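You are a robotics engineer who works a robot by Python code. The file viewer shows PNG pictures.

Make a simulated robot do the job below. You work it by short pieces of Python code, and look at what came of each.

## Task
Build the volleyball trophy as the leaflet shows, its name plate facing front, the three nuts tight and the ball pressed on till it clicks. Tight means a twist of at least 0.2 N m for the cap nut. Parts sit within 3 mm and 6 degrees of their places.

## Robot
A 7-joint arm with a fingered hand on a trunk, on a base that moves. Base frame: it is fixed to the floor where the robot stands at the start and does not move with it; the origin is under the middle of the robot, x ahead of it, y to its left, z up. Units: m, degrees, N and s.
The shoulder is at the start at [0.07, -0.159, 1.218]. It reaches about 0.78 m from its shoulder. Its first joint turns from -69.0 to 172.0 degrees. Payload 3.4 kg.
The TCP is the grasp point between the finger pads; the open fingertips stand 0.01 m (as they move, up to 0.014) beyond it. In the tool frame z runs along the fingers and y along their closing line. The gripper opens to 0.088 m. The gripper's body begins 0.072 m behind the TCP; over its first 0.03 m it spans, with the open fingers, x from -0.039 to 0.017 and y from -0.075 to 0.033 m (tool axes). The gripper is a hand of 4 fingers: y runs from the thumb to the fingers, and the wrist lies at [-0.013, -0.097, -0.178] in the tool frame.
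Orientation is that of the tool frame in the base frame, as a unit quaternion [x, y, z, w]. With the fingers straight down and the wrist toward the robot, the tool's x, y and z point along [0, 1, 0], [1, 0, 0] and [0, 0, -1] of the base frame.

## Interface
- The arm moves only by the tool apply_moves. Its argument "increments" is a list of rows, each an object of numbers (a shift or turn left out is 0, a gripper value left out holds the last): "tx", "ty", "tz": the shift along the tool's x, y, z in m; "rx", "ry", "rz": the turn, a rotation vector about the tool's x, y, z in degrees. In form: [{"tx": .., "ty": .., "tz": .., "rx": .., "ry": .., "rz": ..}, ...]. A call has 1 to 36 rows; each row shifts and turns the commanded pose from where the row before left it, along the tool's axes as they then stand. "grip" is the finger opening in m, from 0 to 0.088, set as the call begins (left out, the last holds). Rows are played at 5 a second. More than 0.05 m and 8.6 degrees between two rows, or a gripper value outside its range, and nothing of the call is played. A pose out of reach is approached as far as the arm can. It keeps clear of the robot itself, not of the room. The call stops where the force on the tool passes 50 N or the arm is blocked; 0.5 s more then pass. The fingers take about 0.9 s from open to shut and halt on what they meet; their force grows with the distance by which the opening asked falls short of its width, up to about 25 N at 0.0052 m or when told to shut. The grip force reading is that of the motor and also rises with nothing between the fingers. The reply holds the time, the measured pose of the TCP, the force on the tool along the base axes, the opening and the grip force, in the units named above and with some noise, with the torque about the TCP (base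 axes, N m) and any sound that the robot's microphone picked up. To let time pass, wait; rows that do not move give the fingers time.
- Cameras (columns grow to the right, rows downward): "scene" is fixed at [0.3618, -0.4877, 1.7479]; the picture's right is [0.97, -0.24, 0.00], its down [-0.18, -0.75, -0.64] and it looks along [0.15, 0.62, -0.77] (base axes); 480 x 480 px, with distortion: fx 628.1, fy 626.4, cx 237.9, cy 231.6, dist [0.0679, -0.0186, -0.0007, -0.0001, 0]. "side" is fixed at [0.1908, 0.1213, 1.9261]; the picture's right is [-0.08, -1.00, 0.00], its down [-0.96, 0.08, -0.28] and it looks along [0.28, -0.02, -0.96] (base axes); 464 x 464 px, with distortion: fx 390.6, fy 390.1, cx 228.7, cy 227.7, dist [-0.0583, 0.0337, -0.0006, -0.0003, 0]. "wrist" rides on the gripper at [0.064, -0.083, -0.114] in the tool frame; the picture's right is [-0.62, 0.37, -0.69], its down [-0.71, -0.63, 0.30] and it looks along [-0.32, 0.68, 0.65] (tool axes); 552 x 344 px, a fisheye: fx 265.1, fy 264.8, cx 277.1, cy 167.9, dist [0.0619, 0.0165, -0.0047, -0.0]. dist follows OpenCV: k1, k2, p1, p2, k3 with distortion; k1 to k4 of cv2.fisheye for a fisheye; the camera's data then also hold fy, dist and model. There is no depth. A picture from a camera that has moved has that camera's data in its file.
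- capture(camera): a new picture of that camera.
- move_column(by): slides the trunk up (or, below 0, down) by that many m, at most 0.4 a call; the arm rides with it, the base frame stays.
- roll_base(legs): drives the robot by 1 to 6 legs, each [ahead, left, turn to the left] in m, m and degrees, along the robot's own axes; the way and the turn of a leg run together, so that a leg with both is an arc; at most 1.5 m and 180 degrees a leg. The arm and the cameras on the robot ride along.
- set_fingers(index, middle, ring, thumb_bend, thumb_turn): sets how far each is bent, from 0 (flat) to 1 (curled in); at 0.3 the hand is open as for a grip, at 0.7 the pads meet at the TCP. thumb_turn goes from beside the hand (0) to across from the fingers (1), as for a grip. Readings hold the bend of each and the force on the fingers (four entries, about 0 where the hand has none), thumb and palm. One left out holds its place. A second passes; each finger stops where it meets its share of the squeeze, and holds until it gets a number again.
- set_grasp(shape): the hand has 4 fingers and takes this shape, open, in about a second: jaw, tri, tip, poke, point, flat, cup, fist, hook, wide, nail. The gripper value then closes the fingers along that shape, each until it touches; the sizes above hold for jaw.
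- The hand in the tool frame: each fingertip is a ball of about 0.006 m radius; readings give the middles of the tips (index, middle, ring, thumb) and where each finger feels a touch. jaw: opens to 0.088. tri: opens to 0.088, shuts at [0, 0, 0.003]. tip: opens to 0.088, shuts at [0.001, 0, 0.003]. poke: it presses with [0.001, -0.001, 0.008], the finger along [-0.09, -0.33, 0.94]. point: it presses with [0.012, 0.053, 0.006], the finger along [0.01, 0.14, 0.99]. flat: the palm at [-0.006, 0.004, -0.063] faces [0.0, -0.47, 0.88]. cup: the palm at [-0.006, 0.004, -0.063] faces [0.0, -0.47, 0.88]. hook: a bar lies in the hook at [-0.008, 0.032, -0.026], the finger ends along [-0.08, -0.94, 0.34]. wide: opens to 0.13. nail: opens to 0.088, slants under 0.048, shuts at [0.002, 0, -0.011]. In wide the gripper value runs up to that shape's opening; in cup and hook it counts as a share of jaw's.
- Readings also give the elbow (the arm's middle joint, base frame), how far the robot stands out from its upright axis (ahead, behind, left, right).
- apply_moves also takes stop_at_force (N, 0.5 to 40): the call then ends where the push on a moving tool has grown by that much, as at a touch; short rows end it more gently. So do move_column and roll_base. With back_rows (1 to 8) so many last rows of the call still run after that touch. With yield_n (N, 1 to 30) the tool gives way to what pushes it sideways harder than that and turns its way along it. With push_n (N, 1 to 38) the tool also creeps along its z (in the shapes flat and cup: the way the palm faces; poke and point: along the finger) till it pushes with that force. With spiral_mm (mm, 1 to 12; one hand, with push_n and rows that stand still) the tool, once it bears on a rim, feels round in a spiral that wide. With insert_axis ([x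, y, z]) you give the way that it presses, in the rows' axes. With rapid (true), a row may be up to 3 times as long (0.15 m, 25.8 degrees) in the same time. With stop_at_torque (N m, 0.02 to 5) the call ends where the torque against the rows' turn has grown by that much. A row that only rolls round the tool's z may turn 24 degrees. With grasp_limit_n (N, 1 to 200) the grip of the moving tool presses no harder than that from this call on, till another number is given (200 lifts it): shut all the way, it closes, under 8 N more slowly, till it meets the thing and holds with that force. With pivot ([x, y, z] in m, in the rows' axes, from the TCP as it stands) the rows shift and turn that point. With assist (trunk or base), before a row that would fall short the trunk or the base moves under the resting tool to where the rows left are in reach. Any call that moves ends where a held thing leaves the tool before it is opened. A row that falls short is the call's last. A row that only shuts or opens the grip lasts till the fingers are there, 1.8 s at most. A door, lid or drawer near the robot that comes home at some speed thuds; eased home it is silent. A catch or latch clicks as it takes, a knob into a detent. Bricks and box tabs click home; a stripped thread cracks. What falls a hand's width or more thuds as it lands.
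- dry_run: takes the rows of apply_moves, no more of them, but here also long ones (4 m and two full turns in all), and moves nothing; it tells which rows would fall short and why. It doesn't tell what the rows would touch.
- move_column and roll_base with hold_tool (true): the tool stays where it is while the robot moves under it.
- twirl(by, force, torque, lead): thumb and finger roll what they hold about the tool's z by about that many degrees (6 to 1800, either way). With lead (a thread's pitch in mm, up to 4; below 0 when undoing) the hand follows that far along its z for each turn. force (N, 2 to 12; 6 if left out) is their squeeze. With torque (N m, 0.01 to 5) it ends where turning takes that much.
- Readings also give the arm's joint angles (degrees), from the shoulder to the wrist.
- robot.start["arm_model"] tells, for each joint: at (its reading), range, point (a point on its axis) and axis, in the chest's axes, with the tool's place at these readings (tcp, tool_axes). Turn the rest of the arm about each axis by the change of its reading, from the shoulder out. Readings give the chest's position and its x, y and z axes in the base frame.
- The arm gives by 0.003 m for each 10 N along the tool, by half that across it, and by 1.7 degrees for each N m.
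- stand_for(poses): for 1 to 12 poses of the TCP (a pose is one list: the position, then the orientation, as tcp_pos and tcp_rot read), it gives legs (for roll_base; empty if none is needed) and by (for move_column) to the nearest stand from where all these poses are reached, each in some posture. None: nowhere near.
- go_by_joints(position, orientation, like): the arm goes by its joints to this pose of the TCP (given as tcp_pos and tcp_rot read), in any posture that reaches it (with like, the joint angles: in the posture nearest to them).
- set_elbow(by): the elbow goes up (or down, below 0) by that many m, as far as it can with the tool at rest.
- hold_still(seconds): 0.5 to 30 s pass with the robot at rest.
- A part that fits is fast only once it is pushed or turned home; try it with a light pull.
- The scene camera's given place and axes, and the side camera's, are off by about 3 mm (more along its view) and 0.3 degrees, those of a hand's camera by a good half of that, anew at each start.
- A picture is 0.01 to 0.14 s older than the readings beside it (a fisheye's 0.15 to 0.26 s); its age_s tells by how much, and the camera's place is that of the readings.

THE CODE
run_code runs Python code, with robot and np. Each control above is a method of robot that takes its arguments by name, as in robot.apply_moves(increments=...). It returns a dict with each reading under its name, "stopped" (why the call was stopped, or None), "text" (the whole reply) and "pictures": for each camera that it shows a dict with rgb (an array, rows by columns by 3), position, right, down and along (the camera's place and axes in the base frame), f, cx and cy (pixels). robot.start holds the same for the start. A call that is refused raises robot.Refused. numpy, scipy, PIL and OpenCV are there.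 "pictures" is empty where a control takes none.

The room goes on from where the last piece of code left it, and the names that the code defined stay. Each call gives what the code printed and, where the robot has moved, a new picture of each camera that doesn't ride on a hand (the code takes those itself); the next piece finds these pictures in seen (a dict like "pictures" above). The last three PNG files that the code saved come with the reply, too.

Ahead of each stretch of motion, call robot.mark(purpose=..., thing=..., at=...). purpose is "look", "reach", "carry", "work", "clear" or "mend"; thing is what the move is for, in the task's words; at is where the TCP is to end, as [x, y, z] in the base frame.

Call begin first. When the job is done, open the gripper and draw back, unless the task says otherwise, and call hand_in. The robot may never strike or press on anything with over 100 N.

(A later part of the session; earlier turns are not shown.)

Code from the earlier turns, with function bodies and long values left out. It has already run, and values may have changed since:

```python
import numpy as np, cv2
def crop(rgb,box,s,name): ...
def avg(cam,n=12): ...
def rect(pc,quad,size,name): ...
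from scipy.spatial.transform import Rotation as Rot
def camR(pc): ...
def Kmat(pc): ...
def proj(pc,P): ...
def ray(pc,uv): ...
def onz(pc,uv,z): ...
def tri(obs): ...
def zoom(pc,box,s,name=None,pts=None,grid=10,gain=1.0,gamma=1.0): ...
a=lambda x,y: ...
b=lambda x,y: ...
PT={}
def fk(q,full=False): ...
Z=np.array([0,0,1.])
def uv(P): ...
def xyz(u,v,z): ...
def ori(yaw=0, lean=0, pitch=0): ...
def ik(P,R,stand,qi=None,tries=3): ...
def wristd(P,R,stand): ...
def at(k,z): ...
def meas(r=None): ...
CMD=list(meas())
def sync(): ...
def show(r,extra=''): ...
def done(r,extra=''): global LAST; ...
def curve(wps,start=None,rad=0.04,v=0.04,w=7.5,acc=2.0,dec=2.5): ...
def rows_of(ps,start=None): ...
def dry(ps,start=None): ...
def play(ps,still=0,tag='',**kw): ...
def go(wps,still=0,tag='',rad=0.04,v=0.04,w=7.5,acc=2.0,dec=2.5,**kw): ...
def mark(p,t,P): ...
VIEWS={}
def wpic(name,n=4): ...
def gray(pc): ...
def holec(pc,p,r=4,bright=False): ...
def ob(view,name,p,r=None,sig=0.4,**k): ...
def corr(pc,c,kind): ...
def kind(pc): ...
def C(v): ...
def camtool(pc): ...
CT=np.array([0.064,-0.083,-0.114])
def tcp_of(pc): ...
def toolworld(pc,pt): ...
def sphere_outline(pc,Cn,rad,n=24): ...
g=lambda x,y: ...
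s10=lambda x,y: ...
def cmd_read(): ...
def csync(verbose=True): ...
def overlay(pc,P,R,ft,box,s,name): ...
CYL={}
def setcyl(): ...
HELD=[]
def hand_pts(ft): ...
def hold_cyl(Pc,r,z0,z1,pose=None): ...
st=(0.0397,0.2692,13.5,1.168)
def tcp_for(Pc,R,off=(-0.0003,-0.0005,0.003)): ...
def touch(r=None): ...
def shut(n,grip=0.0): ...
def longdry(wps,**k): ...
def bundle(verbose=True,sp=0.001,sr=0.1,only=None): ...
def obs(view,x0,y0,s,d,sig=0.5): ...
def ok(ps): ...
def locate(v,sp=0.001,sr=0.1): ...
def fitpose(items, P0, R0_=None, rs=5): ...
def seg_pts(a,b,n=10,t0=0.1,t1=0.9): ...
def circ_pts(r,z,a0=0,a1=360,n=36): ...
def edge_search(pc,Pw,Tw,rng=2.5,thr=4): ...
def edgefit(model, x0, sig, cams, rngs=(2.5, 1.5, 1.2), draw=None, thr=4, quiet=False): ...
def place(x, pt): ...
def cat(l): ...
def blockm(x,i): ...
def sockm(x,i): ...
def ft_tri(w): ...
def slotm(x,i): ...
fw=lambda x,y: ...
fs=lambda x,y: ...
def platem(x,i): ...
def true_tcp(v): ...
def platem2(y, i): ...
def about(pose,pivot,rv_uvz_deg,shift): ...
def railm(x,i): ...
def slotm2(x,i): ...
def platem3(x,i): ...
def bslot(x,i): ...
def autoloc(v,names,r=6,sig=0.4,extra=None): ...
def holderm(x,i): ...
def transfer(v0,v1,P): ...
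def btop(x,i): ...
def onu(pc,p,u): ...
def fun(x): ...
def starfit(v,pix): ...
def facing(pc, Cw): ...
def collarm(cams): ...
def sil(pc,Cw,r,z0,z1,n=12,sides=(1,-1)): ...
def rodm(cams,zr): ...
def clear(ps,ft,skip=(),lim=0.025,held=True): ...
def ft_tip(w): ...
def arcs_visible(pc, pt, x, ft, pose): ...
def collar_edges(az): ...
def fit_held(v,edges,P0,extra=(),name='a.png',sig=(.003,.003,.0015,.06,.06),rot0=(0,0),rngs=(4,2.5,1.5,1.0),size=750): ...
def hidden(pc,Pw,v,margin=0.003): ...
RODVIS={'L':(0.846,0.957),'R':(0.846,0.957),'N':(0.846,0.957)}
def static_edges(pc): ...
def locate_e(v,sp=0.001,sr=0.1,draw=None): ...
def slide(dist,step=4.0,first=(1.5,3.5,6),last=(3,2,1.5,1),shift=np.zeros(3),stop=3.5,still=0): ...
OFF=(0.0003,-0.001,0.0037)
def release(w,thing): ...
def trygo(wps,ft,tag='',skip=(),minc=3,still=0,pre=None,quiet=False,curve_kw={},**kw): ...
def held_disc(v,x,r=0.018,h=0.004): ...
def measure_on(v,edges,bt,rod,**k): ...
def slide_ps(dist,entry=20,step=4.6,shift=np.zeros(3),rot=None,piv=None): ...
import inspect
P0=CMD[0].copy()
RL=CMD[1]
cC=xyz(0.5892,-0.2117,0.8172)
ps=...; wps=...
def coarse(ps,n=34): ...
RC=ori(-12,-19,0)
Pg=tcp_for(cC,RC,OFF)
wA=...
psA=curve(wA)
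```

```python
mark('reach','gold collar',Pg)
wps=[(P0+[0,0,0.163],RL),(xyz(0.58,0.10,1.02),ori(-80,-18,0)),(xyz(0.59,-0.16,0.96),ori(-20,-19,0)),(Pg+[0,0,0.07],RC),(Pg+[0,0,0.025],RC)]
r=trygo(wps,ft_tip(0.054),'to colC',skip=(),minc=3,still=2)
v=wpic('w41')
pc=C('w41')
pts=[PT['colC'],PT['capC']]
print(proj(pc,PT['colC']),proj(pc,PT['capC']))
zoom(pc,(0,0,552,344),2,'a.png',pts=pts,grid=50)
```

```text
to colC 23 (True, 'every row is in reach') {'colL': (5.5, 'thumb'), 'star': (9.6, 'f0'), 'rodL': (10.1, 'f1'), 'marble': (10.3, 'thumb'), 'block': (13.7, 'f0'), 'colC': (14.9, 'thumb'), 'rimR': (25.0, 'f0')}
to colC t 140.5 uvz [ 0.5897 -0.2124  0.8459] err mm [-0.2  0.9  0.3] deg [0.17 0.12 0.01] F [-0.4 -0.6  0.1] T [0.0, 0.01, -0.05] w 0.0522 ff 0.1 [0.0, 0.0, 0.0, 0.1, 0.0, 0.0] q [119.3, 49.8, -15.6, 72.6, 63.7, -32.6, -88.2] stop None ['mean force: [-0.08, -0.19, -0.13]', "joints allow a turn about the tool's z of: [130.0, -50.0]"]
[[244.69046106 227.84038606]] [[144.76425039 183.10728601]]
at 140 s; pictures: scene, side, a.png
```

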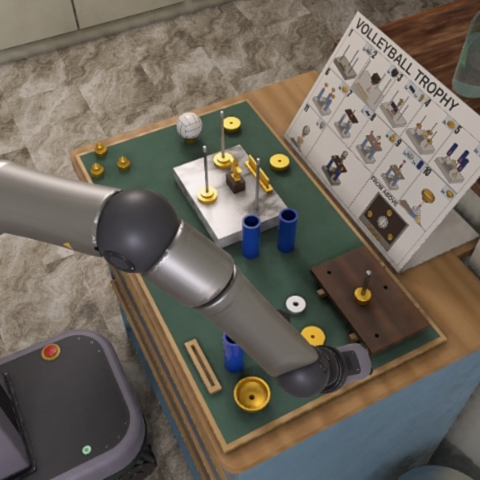

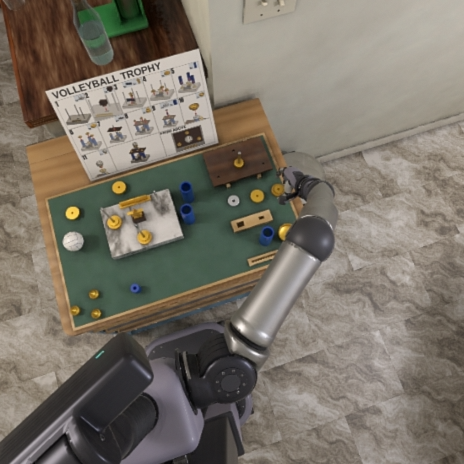

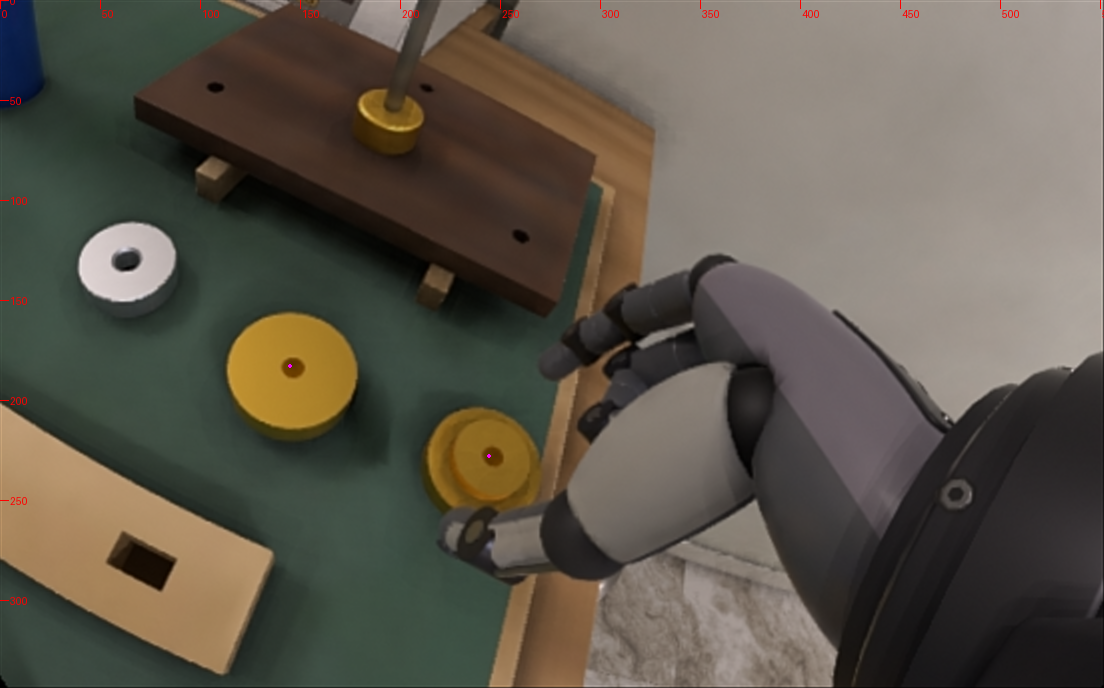

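```python
for n,z in (('colC',0.8253),('capC',0.8253),('h1',0.835),('h2',0.835),('h3',0.835)):
    p=proj(pc,PT[n])[0]; h=holec(pc,p+[1,0.5],r=7 if n[0]=='c' else 5)
    print(n,np.round(p,1),np.round(h,1),np.round(uv(onz(pc,h[:2],z)),4),np.round(uv(PT[n]),4))
print(uv(meas()[0]),uv(CMD[0]))
zoom(pc,(100,140,290,270),5,'a.png',pts=[PT['colC'],PT['capC']])
```

```text
colC [244.7 227.8] [246.3 228.1] [ 0.5892 -0.2126  0.8253] [ 0.5892 -0.2117  0.8247]
capC [144.8 183.1] [146.4 183.7] [ 0.5888 -0.1444  0.8253] [ 0.5886 -0.1434  0.8253]
h1 [106.5  42.9] [107.6  43.5] [ 0.6795 -0.0515  0.835 ] [ 0.6797 -0.0501  0.8349]
h2 [212.2  43.1] [213.1  43.9] [ 0.749  -0.1231  0.835 ] [ 0.7494 -0.1219  0.8351]
h3 [259.7 117.3] [260.2 118. ] [ 0.6795 -0.1948  0.835 ] [ 0.6797 -0.1942  0.8352]
[ 0.58970207 -0.21243275  0.8459    ] [ 0.58986872 -0.21336365  0.84560075]
at 140 s; pictures: a.png
```

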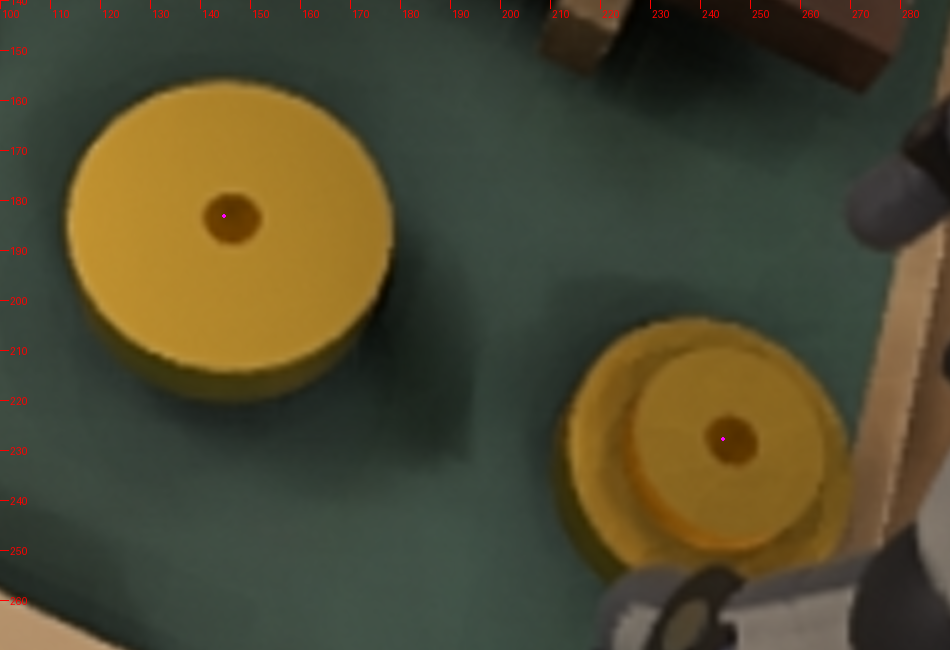

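```python
r=go([(Pg,RC)],still=1,tag='down',v=0.012)
r=shut(5)
v=wpic('w42'); zoom(C('w42'),(140,110,380,300),4,'a.png')
```

```text
down t 142.0 uvz [ 0.5907 -0.214   0.8197] err mm [ 0.8 -0.6 -0.9] deg [0.17 0.12 0.01] F [-0.1 -0.3  0.2] T [0.03, 0.0, -0.03] w 0.0522 ff 0.1 [0.0, 0.0, 0.0, 0.1, 0.0, 0.0] q [112.5, 51.3, -10.5, 68.9, 64.5, -32.4, -89.7] stop None ["joints allow a turn about the tool's z of: [120.0, -40.0]"]
shut t 143.6 uvz [ 0.5906 -0.2136  0.8199] err mm [ 0.7 -0.2 -0.7] deg [0.17 0.12 0.01] F [-0.2 -0.3  0.1] T [-0.01, 0.0, 0.0] w 0.0368 ff 5.4 [4.0, 0.0, 0.0, 0.0, 4.5, 0.0] q [112.7, 51.3, -10.5, 69.1, 64.5, -32.3, -89.8] stop None ['mean force: [-0.07, 0.14, 0.17]', 'touch: [[0.0014, 0.0187, 0.0028], -, -, [-0.0014, -0.0208, 0.0032]]', "joints allow a turn about the tool's z of: [120.0, -40.0]"]
[[0.0014, 0.023, 0.0027], [-0.0079, -0.0033, -0.0442], [-0.0208, -0.0058, -0.0521], [0.0008, -0.0244, 0.0018]]
at 144 s; pictures: scene, side, a.png
```

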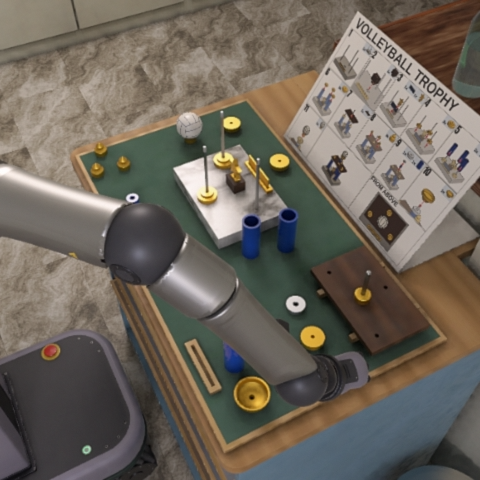

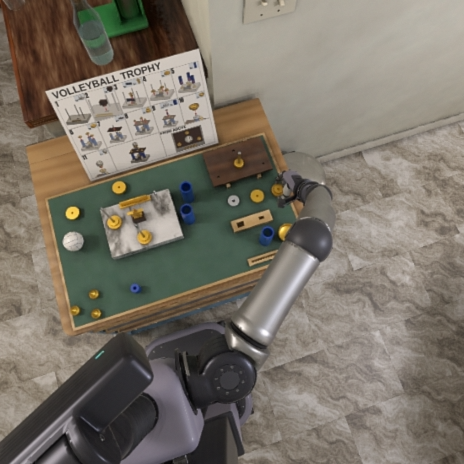

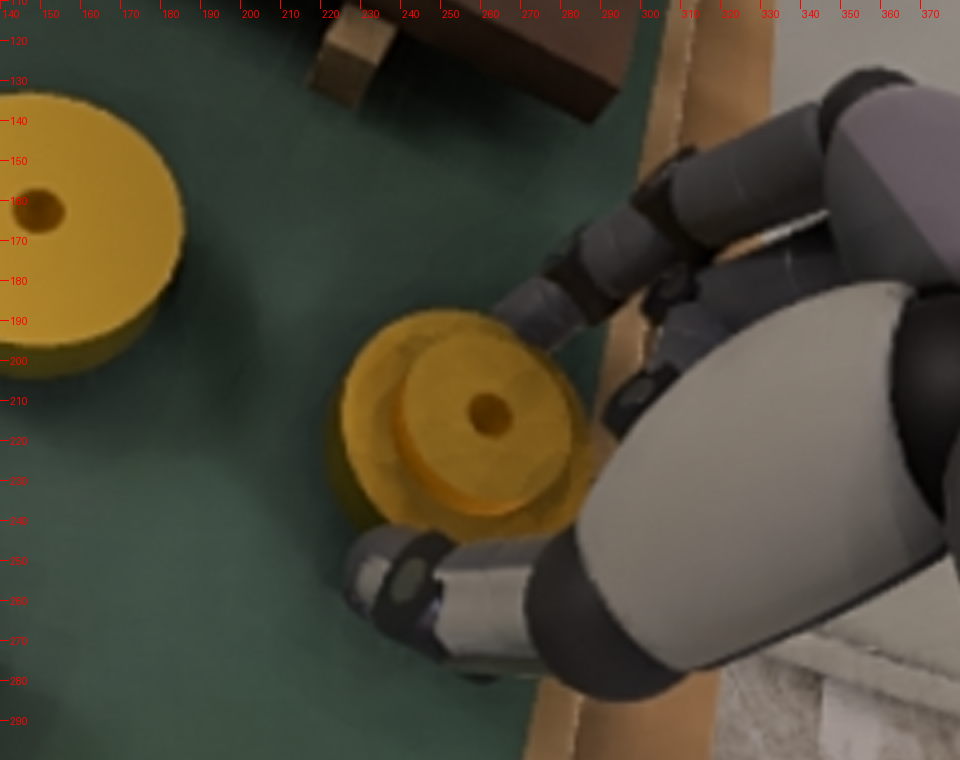

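```python
import dis,io
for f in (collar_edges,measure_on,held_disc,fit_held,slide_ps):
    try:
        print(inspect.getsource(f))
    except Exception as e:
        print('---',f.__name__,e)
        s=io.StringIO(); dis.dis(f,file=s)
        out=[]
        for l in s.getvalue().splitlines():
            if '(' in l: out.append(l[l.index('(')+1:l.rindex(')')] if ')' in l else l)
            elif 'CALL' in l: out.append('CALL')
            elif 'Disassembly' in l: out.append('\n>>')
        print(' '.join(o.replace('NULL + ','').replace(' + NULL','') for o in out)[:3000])
```

```text
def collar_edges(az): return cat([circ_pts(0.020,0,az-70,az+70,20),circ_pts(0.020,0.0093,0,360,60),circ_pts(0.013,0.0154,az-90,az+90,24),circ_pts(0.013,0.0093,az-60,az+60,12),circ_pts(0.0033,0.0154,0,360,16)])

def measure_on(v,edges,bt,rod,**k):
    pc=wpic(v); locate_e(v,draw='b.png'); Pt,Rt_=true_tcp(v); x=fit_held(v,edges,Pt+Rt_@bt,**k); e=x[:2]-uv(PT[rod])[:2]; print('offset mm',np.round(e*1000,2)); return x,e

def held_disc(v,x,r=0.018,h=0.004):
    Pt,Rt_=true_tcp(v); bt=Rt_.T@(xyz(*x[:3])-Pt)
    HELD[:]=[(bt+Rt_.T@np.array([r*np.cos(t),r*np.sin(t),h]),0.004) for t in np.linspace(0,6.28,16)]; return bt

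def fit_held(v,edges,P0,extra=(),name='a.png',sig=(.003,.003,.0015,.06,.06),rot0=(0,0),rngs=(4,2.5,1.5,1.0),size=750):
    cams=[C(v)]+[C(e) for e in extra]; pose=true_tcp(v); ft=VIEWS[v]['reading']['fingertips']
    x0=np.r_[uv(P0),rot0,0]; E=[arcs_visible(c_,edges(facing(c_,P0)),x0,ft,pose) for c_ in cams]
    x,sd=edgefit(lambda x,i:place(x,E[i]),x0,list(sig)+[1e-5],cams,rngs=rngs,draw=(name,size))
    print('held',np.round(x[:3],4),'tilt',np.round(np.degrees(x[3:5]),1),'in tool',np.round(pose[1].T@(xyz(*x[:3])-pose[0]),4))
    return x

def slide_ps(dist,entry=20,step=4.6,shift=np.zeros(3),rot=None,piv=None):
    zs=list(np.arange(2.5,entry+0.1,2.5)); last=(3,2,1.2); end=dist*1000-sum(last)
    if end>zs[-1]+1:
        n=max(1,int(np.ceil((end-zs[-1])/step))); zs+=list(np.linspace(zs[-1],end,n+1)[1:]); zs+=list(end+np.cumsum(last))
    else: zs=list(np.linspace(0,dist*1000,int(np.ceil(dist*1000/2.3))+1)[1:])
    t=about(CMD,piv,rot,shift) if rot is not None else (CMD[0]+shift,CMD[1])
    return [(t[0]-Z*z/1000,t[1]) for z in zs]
at 144 s; pictures: none, as the robot has not moved
```

```python
x=fit_held('w42',collar_edges,xyz(0.5892,-0.2117,0.810),name='a.png',sig=(.002,.002,.001,.02,.02))
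bt=held_disc('w42',x); print(bt)
CYL.pop('colC')
RR=ori(10,-19,0)
Pr=xyz(0.6337,0.137,0.980)-RR@bt; print(uv(Pr))
Pg=CMD[0].copy()
wB=[(Pg+[0,0,0.10],RC),(xyz(0.61,-0.05,1.0),ori(-1,-19,0)),(Pr+[0,0,0.022]+xyz(0,-0.04,0),RR),(Pr+[0,0,0.015],RR),(Pr,RR)]
ps=curve(wB,rad=0.03); print(len(ps),ok(ps),clear(ps,ft_tip(0.037)))
```

```text
edgefit n [107] med px 0.1 sd [0.2  0.09 0.28 5.   4.81 0.01]
held [ 0.5882 -0.2135  0.8108] tilt [ 0.3 -0.2] in tool [ 0.1472 -0.096  -0.2531]
[ 0.14721858 -0.09604465 -0.25314991]
[0.73814532 0.09776025 0.69271238]
19 (False, 'would fall short: row 19 (row 19: the arm is stretched; short by 0.008 m and 0.0 degrees; the last pose is in reach with the trunk moved by -0.1 m; wi') {'marble': (-19.0, 'cam'), 'tubeB': (-18.4, 'cam'), 'deck': (-4.0, 'ring'), 'rodR': (3.4, 'held'), 'tubeA': (6.0, 'cam'), 'rimR': (14.4, 'f0'), 'rimF': (20.1, 'palm')}
at 144 s; pictures: scene, side, a.png
```

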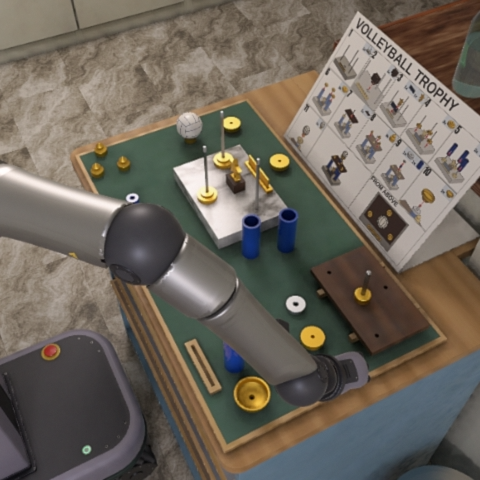

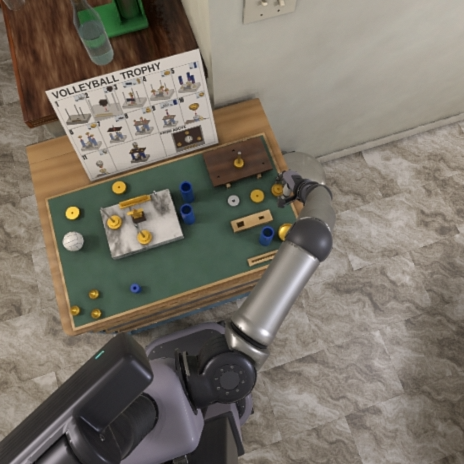

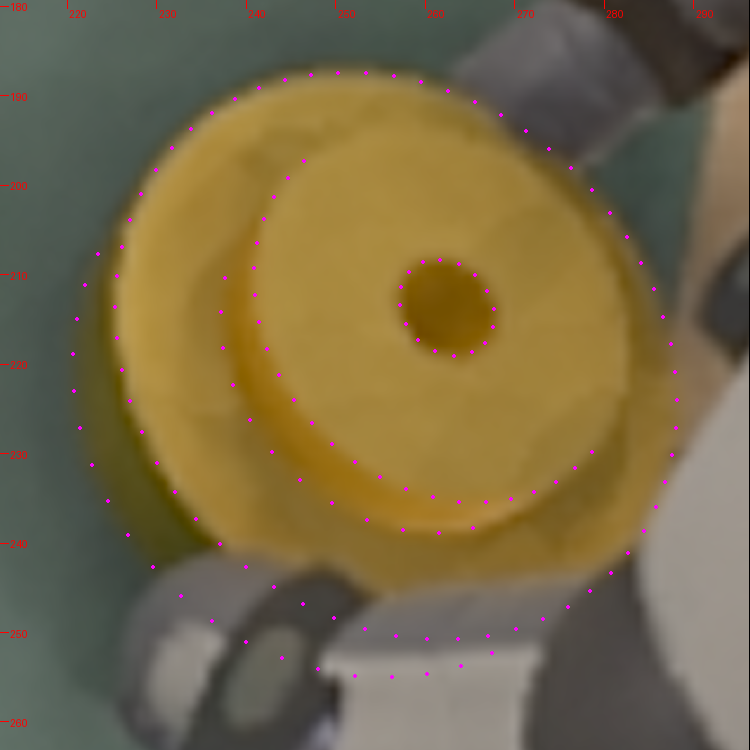

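```python
import types
used=set()
def names(co):
    s=set(co.co_names)
    for c in co.co_consts:
        if isinstance(c,types.CodeType): s|=names(c)
    return s
for n,f in list(globals().items()):
    if isinstance(f,types.FunctionType) and f.__globals__ is globals():
        used|={k for k in names(f.__code__) if k in globals() and not callable(globals()[k]) and not isinstance(globals()[k],types.ModuleType)}
print(sorted(used))
```

```text
['AX', 'BOX', 'CAL', 'CMD', 'CT', 'CYL', 'E', 'HELD', 'J7', 'JA', 'JP', 'JR', 'LAST', 'LF0', 'LF1', 'LOG', 'LOOSE', 'MC', 'OBS', 'PER', 'PT', 'RC', 'RODVIS', 'RT', 'STATIC_CIRC', 'T', 'T0', 'TOOLOBS', 'U', 'V', 'VIEWS', 'Z', 'c_', 'cams', 'it', 'k', 'q0', 'r_', 'robot', 'use', 'vs', 'x', 'x0', 'xb', 'xb0']
at 144 s; pictures: none, as the robot has not moved
```

```python
Rpick=RC.copy()
Rs=[];Ts=[]
for k_ in VIEWS:
    pc=VIEWS[k_]
    if kind(pc)=='W' and 'reading' in pc:
        Pm,Rm=meas(pc['reading']); Rs.append(camR(pc)@Rm); Ts.append(Rm.T@(pc['position']-Pm))
Rm_=Rot.from_matrix(np.array(Rs)); mean=Rm_.mean(); dev=np.degrees((Rm_*mean.inv()).as_rotvec()); print(len(Rs),dev.std(0),np.mean(Ts,0),CT)
print(mean.as_matrix())
r_c=robot.capture(camera='wrist'); print(r_c.keys())
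if 'tcp_rot' in r_c:
    Pm,Rm=meas(r_c); print(camR(r_c['pictures']['wrist'])@Rm, Rm.T@(r_c['pictures']['wrist']['position']-Pm))
```

```text
45 [0.09812512 0.06461933 0.08943571] [ 0.06410833 -0.08330793 -0.11343606] [ 0.064 -0.083 -0.114]
[[-0.61985487  0.36812549 -0.69301051]
 [-0.71439348 -0.63013616  0.30425382]
 [-0.32468739  0.6836754   0.65357941]]
dict_keys(['stopped', 'text', 'taken', 'pictures'])
at 144 s; pictures: none, as the robot has not moved
```

```python
RC=mean.as_matrix()
x=fit_held('w42',collar_edges,xyz(0.5892,-0.2117,0.810),name='a.png',sig=(.002,.002,.001,.02,.02))
bt=held_disc('w42',x); print(bt)
Rput=ori(10,-19,0)
Pr=xyz(0.6337,0.137,0.980)-Rput@bt; print(uv(Pr))
Pg=CMD[0].copy()
wB=[(Pg+[0,0,0.10],Rpick),(xyz(0.61,-0.05,1.0),ori(-1,-19,0)),(Pr+[0,0,0.022]+xyz(0,-0.04,0),Rput),(Pr+[0,0,0.015],Rput),(Pr,Rput)]
ps=curve(wB,rad=0.03); print(len(ps),ok(ps),clear(ps,ft_tip(0.037)))
```

```text
edgefit n [79] med px 0.1 sd [0.29 0.11 0.39 5.5  6.03 0.01]
held [ 0.5884 -0.2135  0.8107] tilt [ 0.2 -0.3] in tool [-0.0025 -0.0003  0.0095]
[-0.00253023 -0.00031962  0.00952077]
[0.63413758 0.13635897 0.98982582]
15 (True, 'every row is in reach') {'rimR': (5.5, 'held'), 'rodR': (13.5, 'held')}
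at 144 s; pictures: scene, side, a.png
```

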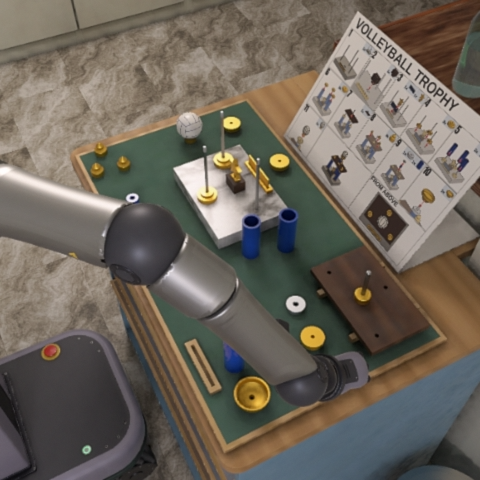

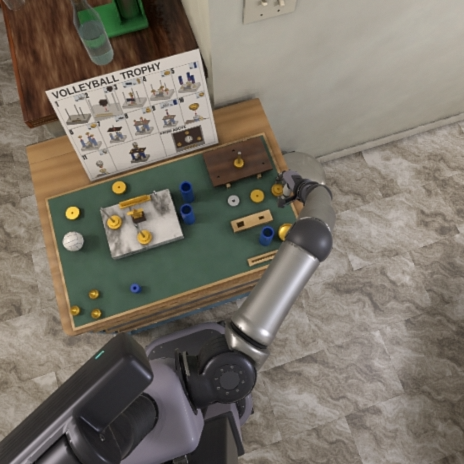

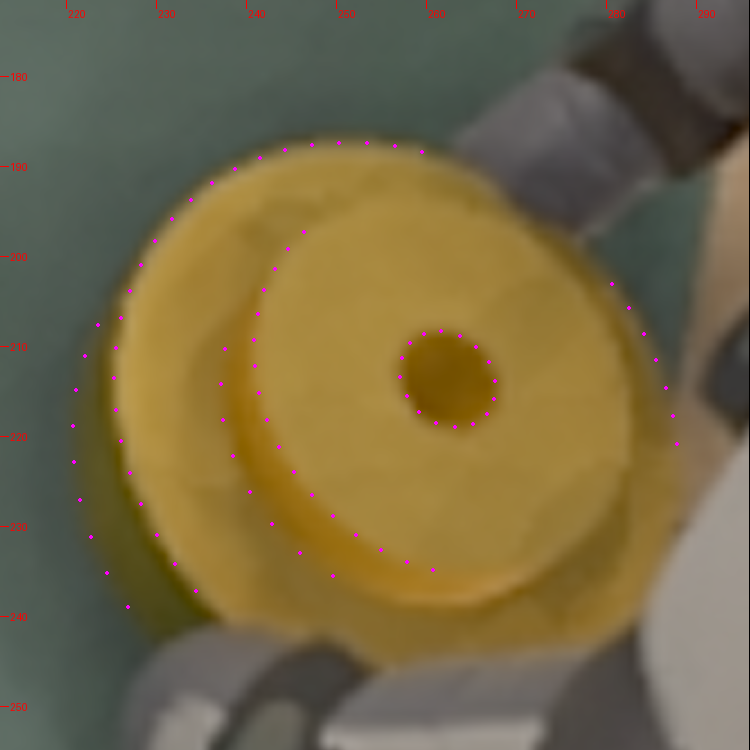

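```python
mark('carry','gold collar',xyz(0.6337,0.137,0.842)-Rput@bt)
r=trygo(wB,ft_tip(0.037),'carry colC',still=2,curve_kw=dict(rad=0.03))
x,e=measure_on('w43',collar_edges,bt,'rodR')
```

```text
carry colC 15 (True, 'every row is in reach') {'rimR': (5.5, 'held'), 'rodR': (13.5, 'held')}
carry colC t 147.3 uvz [0.634  0.1356 0.9889] err mm [-0.2 -0.7 -0.9] deg [ 0.13  0.05 -0.07] F [-0.7 -0.2  1. ] T [-0.01, 0.01, -0.01] w 0.0351 ff 3.3 [2.3, 0.0, 0.0, 0.0, 2.6, 0.0] q [144.0, 14.5, 2.3, 108.2, 73.5, -14.5, -82.9] stop None ['mean force: [0.28, -0.18, -0.69]', 'touch: [[0.0007, 0.0193, 0.0036], -, -, [0.0007, -0.021, 0.0022]]', "joints allow a turn about the tool's z of: [30.0, -160.0]"]
locate_e w43 179 med 0.11 [ 0.1 -0.6  0.1] [0.02 0.08 0.04] tcp-cmd [-0.3 -0.2 -1.4]
edgefit n [74] med px 0.13 sd [0.34 0.1  0.47 7.06 5.95 0.01]
held [0.6332 0.1373 0.9782] tilt [0.3 0.9] in tool [-0.0021 -0.0005  0.0101]
offset mm [-0.54  0.31]
at 147 s; pictures: scene, side, b.png, a.png
```

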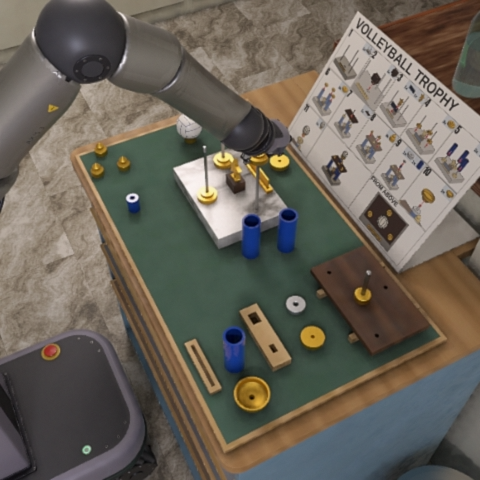

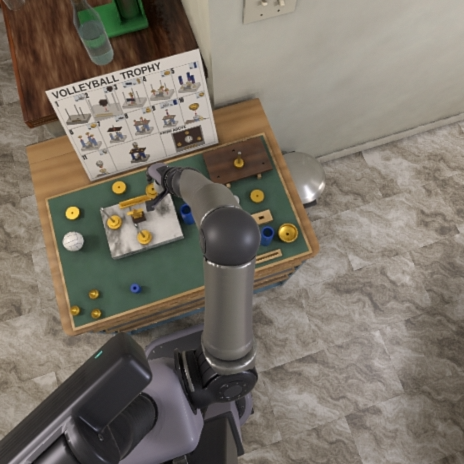

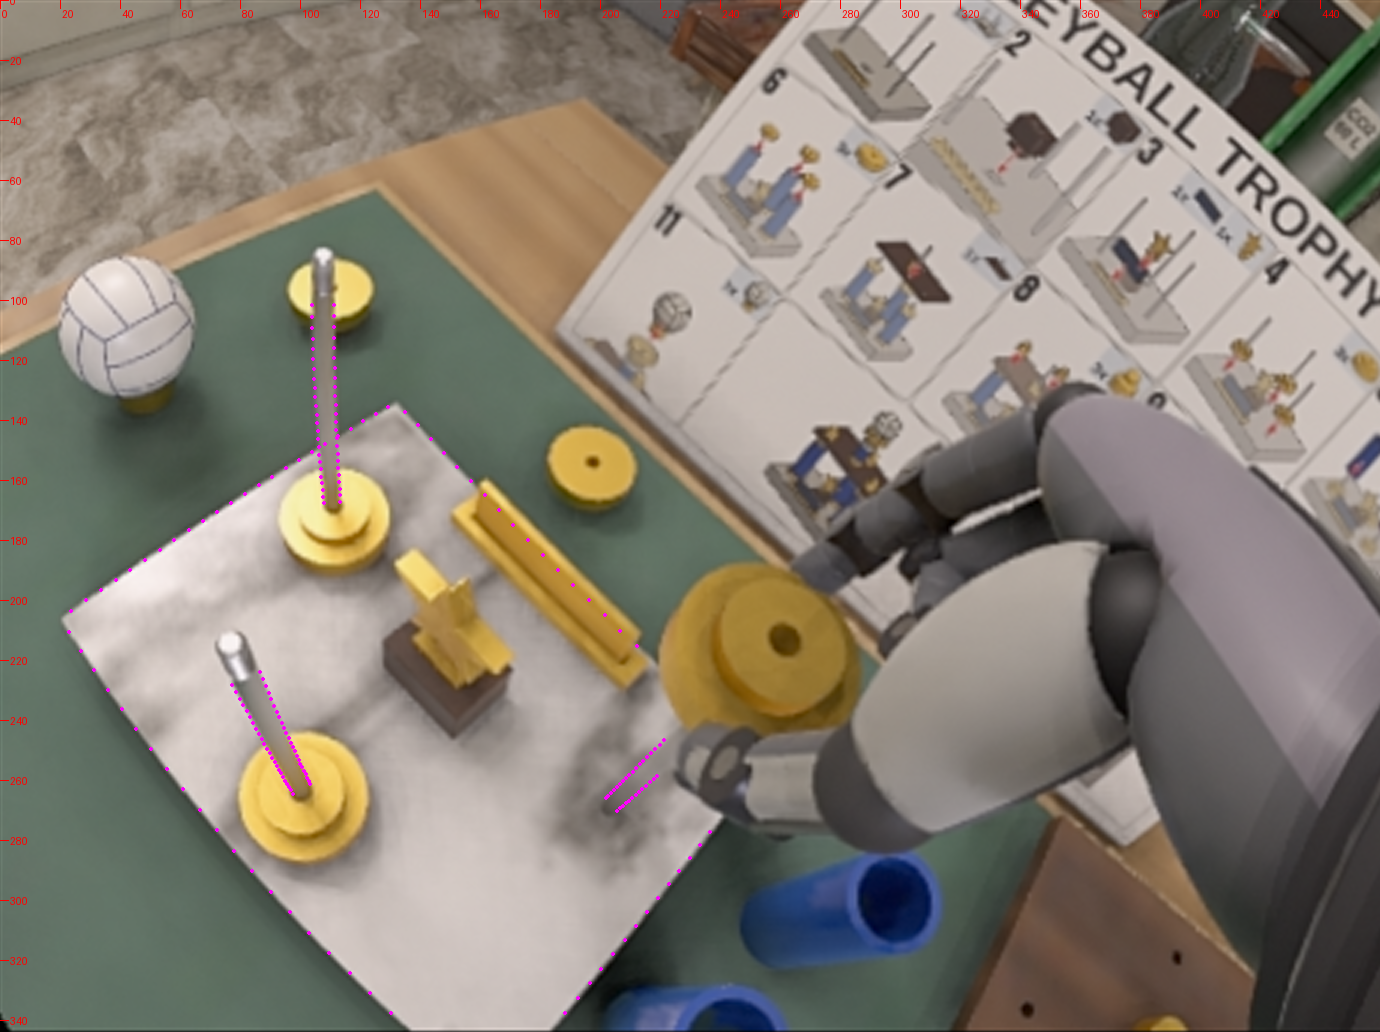

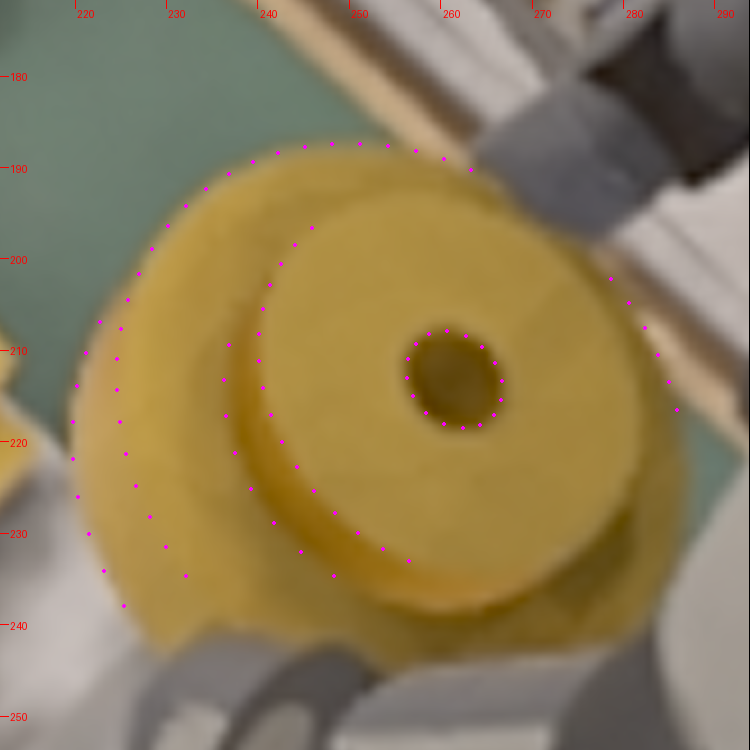

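```python
ps=slide_ps(0.1355,shift=xyz(0.0004,-0.0003,0)); print(len(ps),ok(ps),clear(ps,ft_tip(0.036),skip=('marble',),held=False))
r=play(ps,tag='slide',stop_at_force=3.5)
v=wpic('w44'); zoom(C('w44'),(100,90,400,340),3,'a.png')
```

```text
35 (True, 'every row is in reach') {'rodR': (8.6, 'f1'), 'tubeB': (13.6, 'palm'), 'rail': (16.0, 'f0'), 'plate': (20.6, 'f0'), 'tubeA': (20.8, 'thumb')}
slide t 154.6 uvz [0.6337 0.1337 0.8554] err mm [-0.8 -2.4  1.1] deg [ 0.13  0.05 -0.07] F [ 0.8  0.3 -1.3] T [0.02, -0.02, 0.02] w 0.0351 ff 2.9 [2.4, 0.0, 0.0, 0.1, 2.5, 0.1] q [107.7, 44.7, 36.9, 100.4, 50.7, 12.2, -93.6] stop None ['touch: [[0.0017, 0.0184, 0.0041], -, -, [-0.001, -0.0205, 0.0023]]', "joints allow a turn about the tool's z of: [160.0, -120.0]"]
at 155 s; pictures: scene, side, a.png
```

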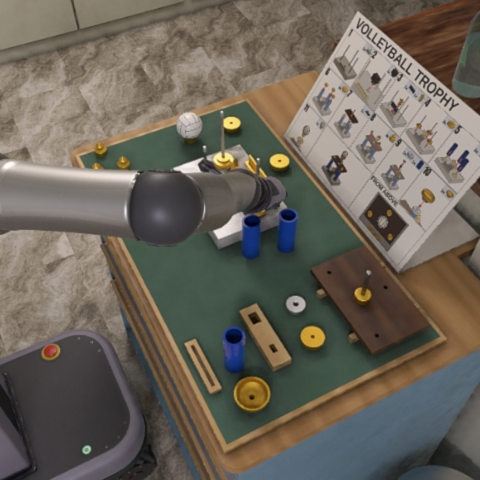

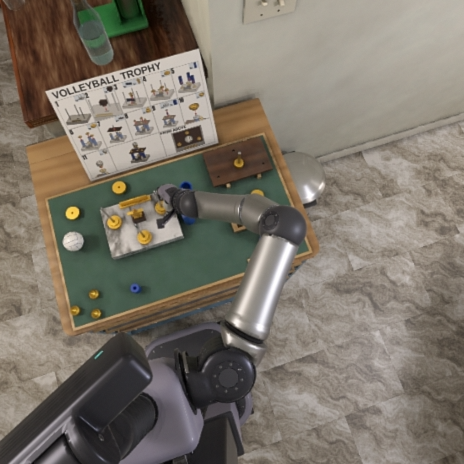

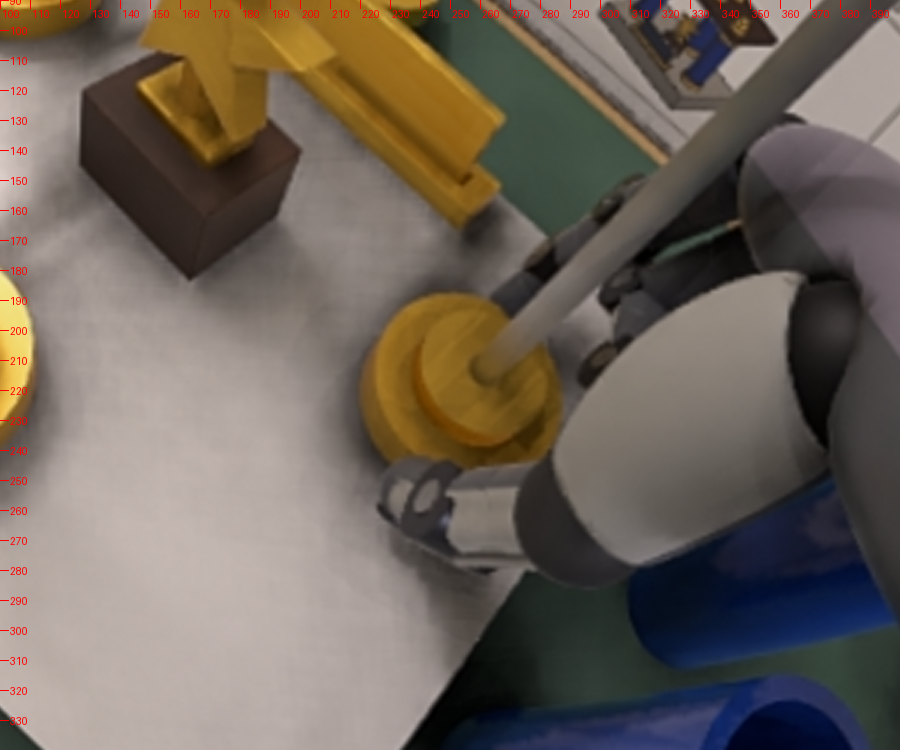

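```python
locate_e('w44'); Pt,Rt_=true_tcp('w44'); x=fit_held('w44',collar_edges,Pt+Rt_@bt,name='a.png',size=500)
# tube B in w43
pc=C('w43')
def tube_model(y,i):
    Cw=xyz(y[0],y[1],0.85); az=facing(pc,Cw)
    E=cat([circ_pts(y[3],y[2],0,360,40),circ_pts(y[4],y[2],0,360,30),sil(pc,Cw,y[3],0.815,0.89,14),circ_pts(y[3],0.810,az-70,az+70,12)])
    return place(np.r_[y[0],y[1],0,0,0,0],E)
y,sd=edgefit(tube_model,[0.6524,0.0544,0.898,0.0165,0.0133],[0.002,0.002,0.002,0.002,0.002],[pc],draw=('b.png',700)); print(np.round(y,4))
```

```text
locate_e w44 155 med 0.13 [-0.3 -1.  -1.3] [-0.09  0.27  0.04] tcp-cmd [-0.8 -0.2  1. ]
edgefit n [75] med px 0.11 sd [0.36 0.09 0.48 6.48 6.29 0.01]
held [0.6332 0.1367 0.8451] tilt [-0.2  0.5] in tool [-0.0024 -0.0004  0.01  ]
edgefit n [105] med px 0.1 sd [0.16 0.14 0.34 0.07 0.07]
[0.6517 0.0535 0.8993 0.0169 0.0133]
at 155 s; pictures: a.png, b.png
```

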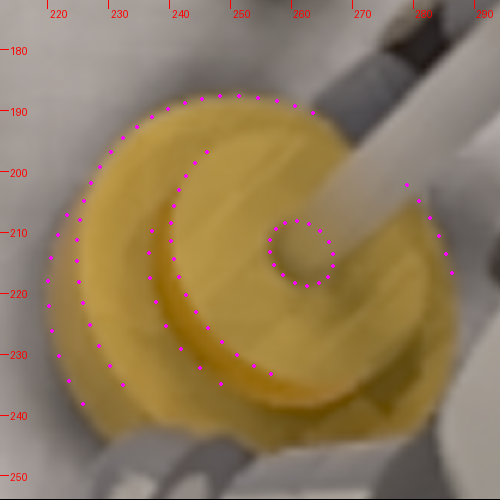

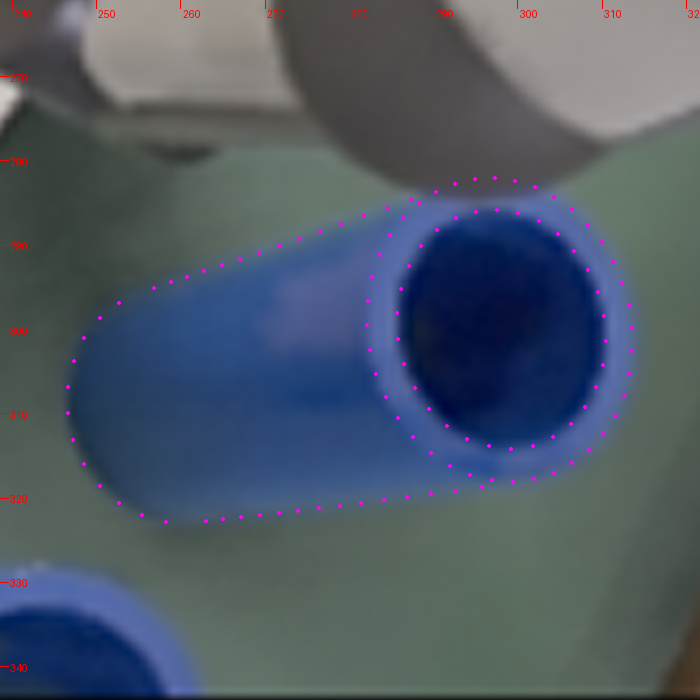

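```python
r=play([(CMD[0]-Z*0.0015,CMD[1]),(CMD[0]-Z*0.0028,CMD[1])],tag='seat',stop_at_force=3.5)
r=release(0.054,'gold collar')
HELD.clear(); CYL['colR']=(PT['rodR'],0.02,0.842,0.858); RODVIS['R']=(0.86,0.957)
PT['tubeB']=xyz(0.6520,0.0539,0.899)
P0=CMD[0].copy(); R0=CMD[1].copy()
Rt0=ori(0,0,0)
OT=(0.0,-0.0005,0.003)
PgB=tcp_for(xyz(0.6520,0.0539,0.886),Rt0,OT)
wps=[(P0+[0,0,0.075],R0),(xyz(0.645,0.085,0.945),ori(5,-14,0)),(PgB+[0,0,0.045],Rt0)]
ps=curve(wps,rad=0.03); print(len(ps),ok(ps),clear(ps,ft_tip(0.054),skip=('marble',)))
print(clear([(PgB+[0,0,0.045],Rt0)],ft_tri(0.088)))
print(clear([(PgB,Rt0)],ft_tri(0.05)))
PrR=tcp_for(xyz(0.6337,0.137,0.8513+0.076),Rt0,OT)
w2=[(PgB,Rt0),(PgB+[0,0,0.18],Rt0),(PrR+[0,0,0.14],Rt0),(PrR,Rt0)]
ps2=curve(w2,start=ps[-1],rad=0.02); print(len(ps2),ok(coarse(ps+ps2,35)))
print(clear([(PrR,Rt0)],ft_tri(0.05)))
```

```text
seat t 155.3 uvz [0.635  0.1356 0.8531] err mm [ 0.5 -0.5  1.6] deg [ 0.21 -0.03 -0.09] F [ 0.9 -1.1  3.1] T [0.04, -0.05, 0.01] w 0.0351 ff 2.9 [3.9, 0.1, 0.1, 0.0, 3.1, 0.0] q [107.0, 44.8, 37.5, 100.1, 50.1, 12.3, -93.4] stop None ['touch: [[-0.0013, 0.0208, 0.0056], -, -, [-0.0006, -0.0215, 0.0037]]', "joints allow a turn about the tool's z of: [160.0, -110.0]"]
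open t 156.9 uvz [0.6351 0.1354 0.8519] err mm [ 0.5 -0.7  0.4] deg [ 0.13  0.05 -0.07] F [ 0.9 -0.3  2.4] T [0.02, -0.02, -0.04] w 0.0612 ff 4.2 [1.4, 0.0, 0.1, 0.1, 1.0, 0.0] q [107.1, 44.6, 37.3, 100.0, 50.3, 12.3, -93.4] stop None ['mean force: [0.31, -0.25, 2.6]', 'touch: [[-0.0033, 0.0382, 0.0085], -, -, [-0.0039, -0.0422, 0.0085]]', "joints allow a turn about the tool's z of: [160.0, -110.0]"]
8 (True, 'every row is in reach') {'colR': (6.5, 'thumb'), 'rodR': (8.6, 'f1'), 'rail': (13.1, 'f0'), 'tubeB': (17.5, 'palm'), 'plate': (19.0, 'f0'), 'tubeA': (21.0, 'thumb')}
{}
{'tubeB': (8.1, 'thumb'), 'tubeA': (12.9, 'thumb')}
13 (True, 'every row is in reach')
{'rodR': (13.0, 'f2')}
at 157 s; pictures: scene, side
```

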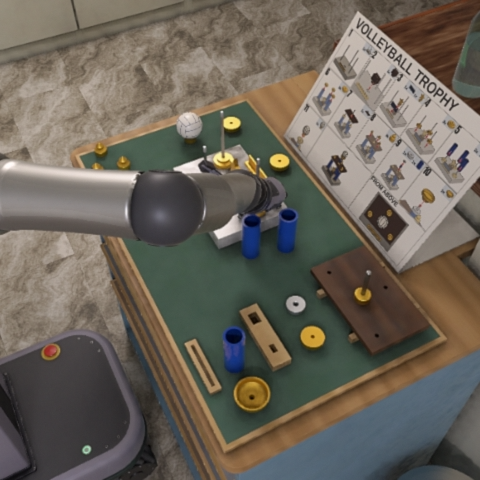

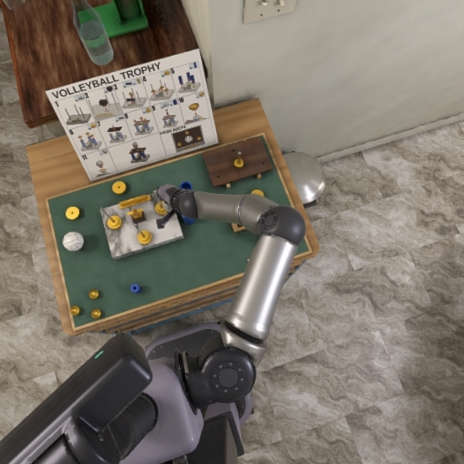

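```python
mark('reach','blue tube',PgB)
r=trygo(wps,ft_tip(0.060),'to tubeB',skip=('marble',),curve_kw=dict(rad=0.03))
r=done(robot.set_grasp(shape='tri'),'tri'); print(r['fingertips'])
v=wpic('w45'); locate_e('w45',draw='b.png')
def tube_edges_at(pc,Cw,top=0.0895,bottom=True,inner=True):
    az=facing(pc,Cw); L=[circ_pts(0.0169,top,0,360,40),sil(pc,Cw,0.0169,0.006,top-0.008,16)]
    if inner: L.append(circ_pts(0.0133,top,0,360,30))
    if bottom: L.append(circ_pts(0.0169,0,az-70,az+70,12))
    return cat(L)
def fit_tube(v,P0,sig=(.002,.002,.001,.001,.001),name='a.png',rngs=(3,2,1.2),**k):
    pc=C(v); x0=np.r_[uv(P0),0,0,0]; E=arcs_visible(pc,tube_edges_at(pc,P0+Z*0.04,**k),x0,VIEWS[v]['reading']['fingertips'],true_tcp(v))
    p=proj(pc,place(x0,E)[0]); kp=(p[:,0]>3)&(p[:,0]<548)&(p[:,1]>3)&(p[:,1]<340); E=(E[0][kp],E[1][kp])
    x,sd=edgefit(lambda x,i:place(x,E),x0,list(sig)+[1e-5],[pc],rngs=rngs,draw=(name,700)); print('tube',np.round(x[:3],4),'tilt',np.round(np.degrees(x[3:5]),2)); return x
x=fit_tube('w45',xyz(0.652,0.0539,0.810))
```

```text
to tubeB 8 (True, 'every row is in reach') {'rodR': (8.6, 'f1'), 'colR': (9.5, 'thumb'), 'rail': (12.6, 'f0'), 'tubeB': (17.5, 'palm'), 'plate': (17.8, 'f0'), 'tubeA': (20.6, 'thumb')}
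to tubeB t 157.9 uvz [0.6358 0.1355 0.861 ] err mm [-16.7  81.6 -73. ] deg [19.09  1.84  9.74] F [-0.1  0.2 -0.2] T [0.01, 0.0, 0.02] w 0.0541 ff 0.0 [0.0, 0.0, 0.1, 0.1, 0.0, 0.0] q [109.0, 44.7, 36.4, 100.9, 53.2, 12.3, -95.5] stop stopped in row 3: the held thing left the tool; the commanded pose is now the measured one ["joints allow a turn about the tool's z of: [160.0, -120.0]", 'stopped in row 3: the held thing left the tool; the commanded pose is now the measured one']
Traceback (most recent call last):
  File "code95", line 2, in <module>
    r=trygo(wps,ft_tip(0.060),'to tubeB',skip=('marble',),curve_kw=dict(rad=0.03))
  File "code74", line 8, in trygo
    if r['stopped']: raise RuntimeError('stopped')
                     ^^^^^^^^^^^^^^^^^^^^^^^^^^^^^
RuntimeError: stopped
at 158 s; pictures: scene, side
```

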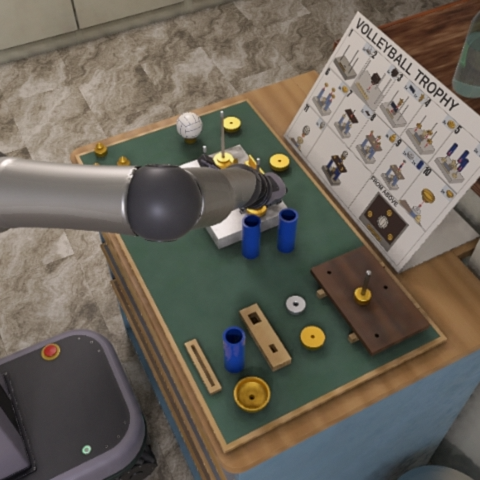

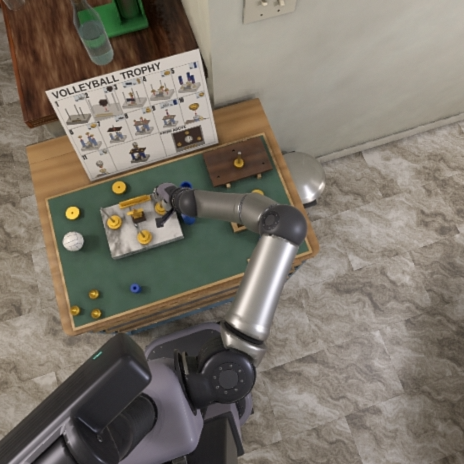

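```python
csync()
v=wpic('w45a'); locate_e('w45a'); x=fit_held('w45a',collar_edges,xyz(0.6337,0.137,0.842),name='a.png',size=500)
```

```text
csync [-1.1 -1.   0.7] [-0.08 -0.23 -0.03] 0.001 20
locate_e w45a 91 med 0.19 [-0.2 -0.5 -0.5] [-0.05 -0.29 -0.38] tcp-cmd [0.  2.5 0.1]
edgefit n [41] med px 0.24 sd [5.600e-01 2.000e-01 9.200e-01 1.427e+01 9.800e+00 1.000e-02]
held [0.6325 0.1372 0.8431] tilt [0.8 4.1] in tool [-0.0056 -0.002   0.0179]
at 158 s; pictures: scene, side, a.png
```

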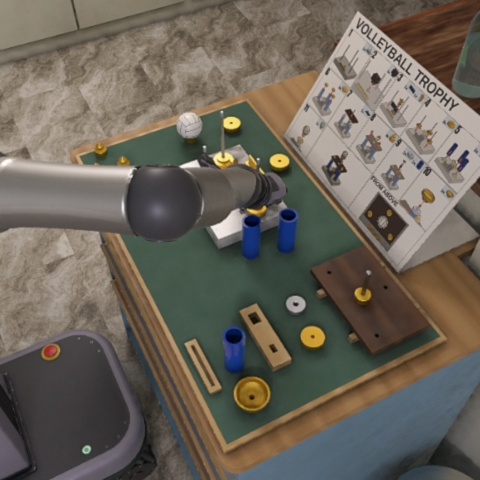

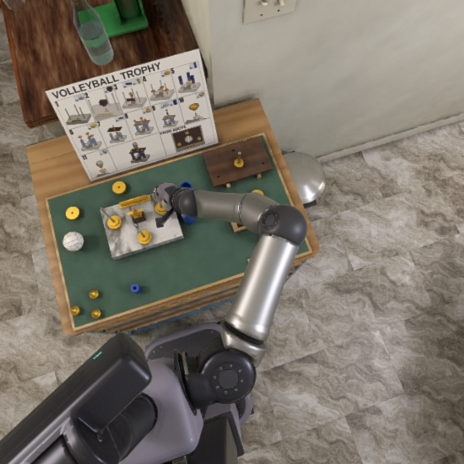

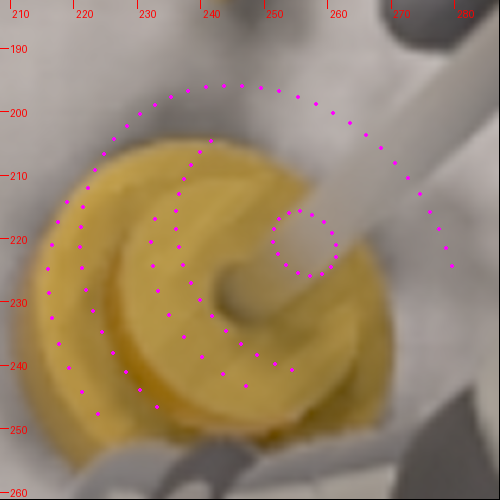

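```python
r_c=robot.capture(camera='wrist'); pc=r_c['pictures']['wrist']; print(r_c['text'][:400], pc.get('age_s'), uv(tcp_of(pc)[0]), uv(CMD[0]))
v=wpic('w45b'); print(uv(tcp_of(v)[0])); pc=C('w45b')
Pw,_=static_edges(pc); Pc_,_=place(np.r_[0.6337,0.137,0.842,0,0,0],collar_edges(facing(pc,PT['rodR'])))
zoom(pc,(0,0,460,344),3,'b.png',pts=np.vstack([Pw,Pc_]),grid=20)
```

```text
taken 0.214 [0.63535989 0.13627683 0.86161652] [0.63474151 0.13452374 0.86171286]
[0.63535989 0.13627683 0.86161652]
at 158 s; pictures: b.png
```

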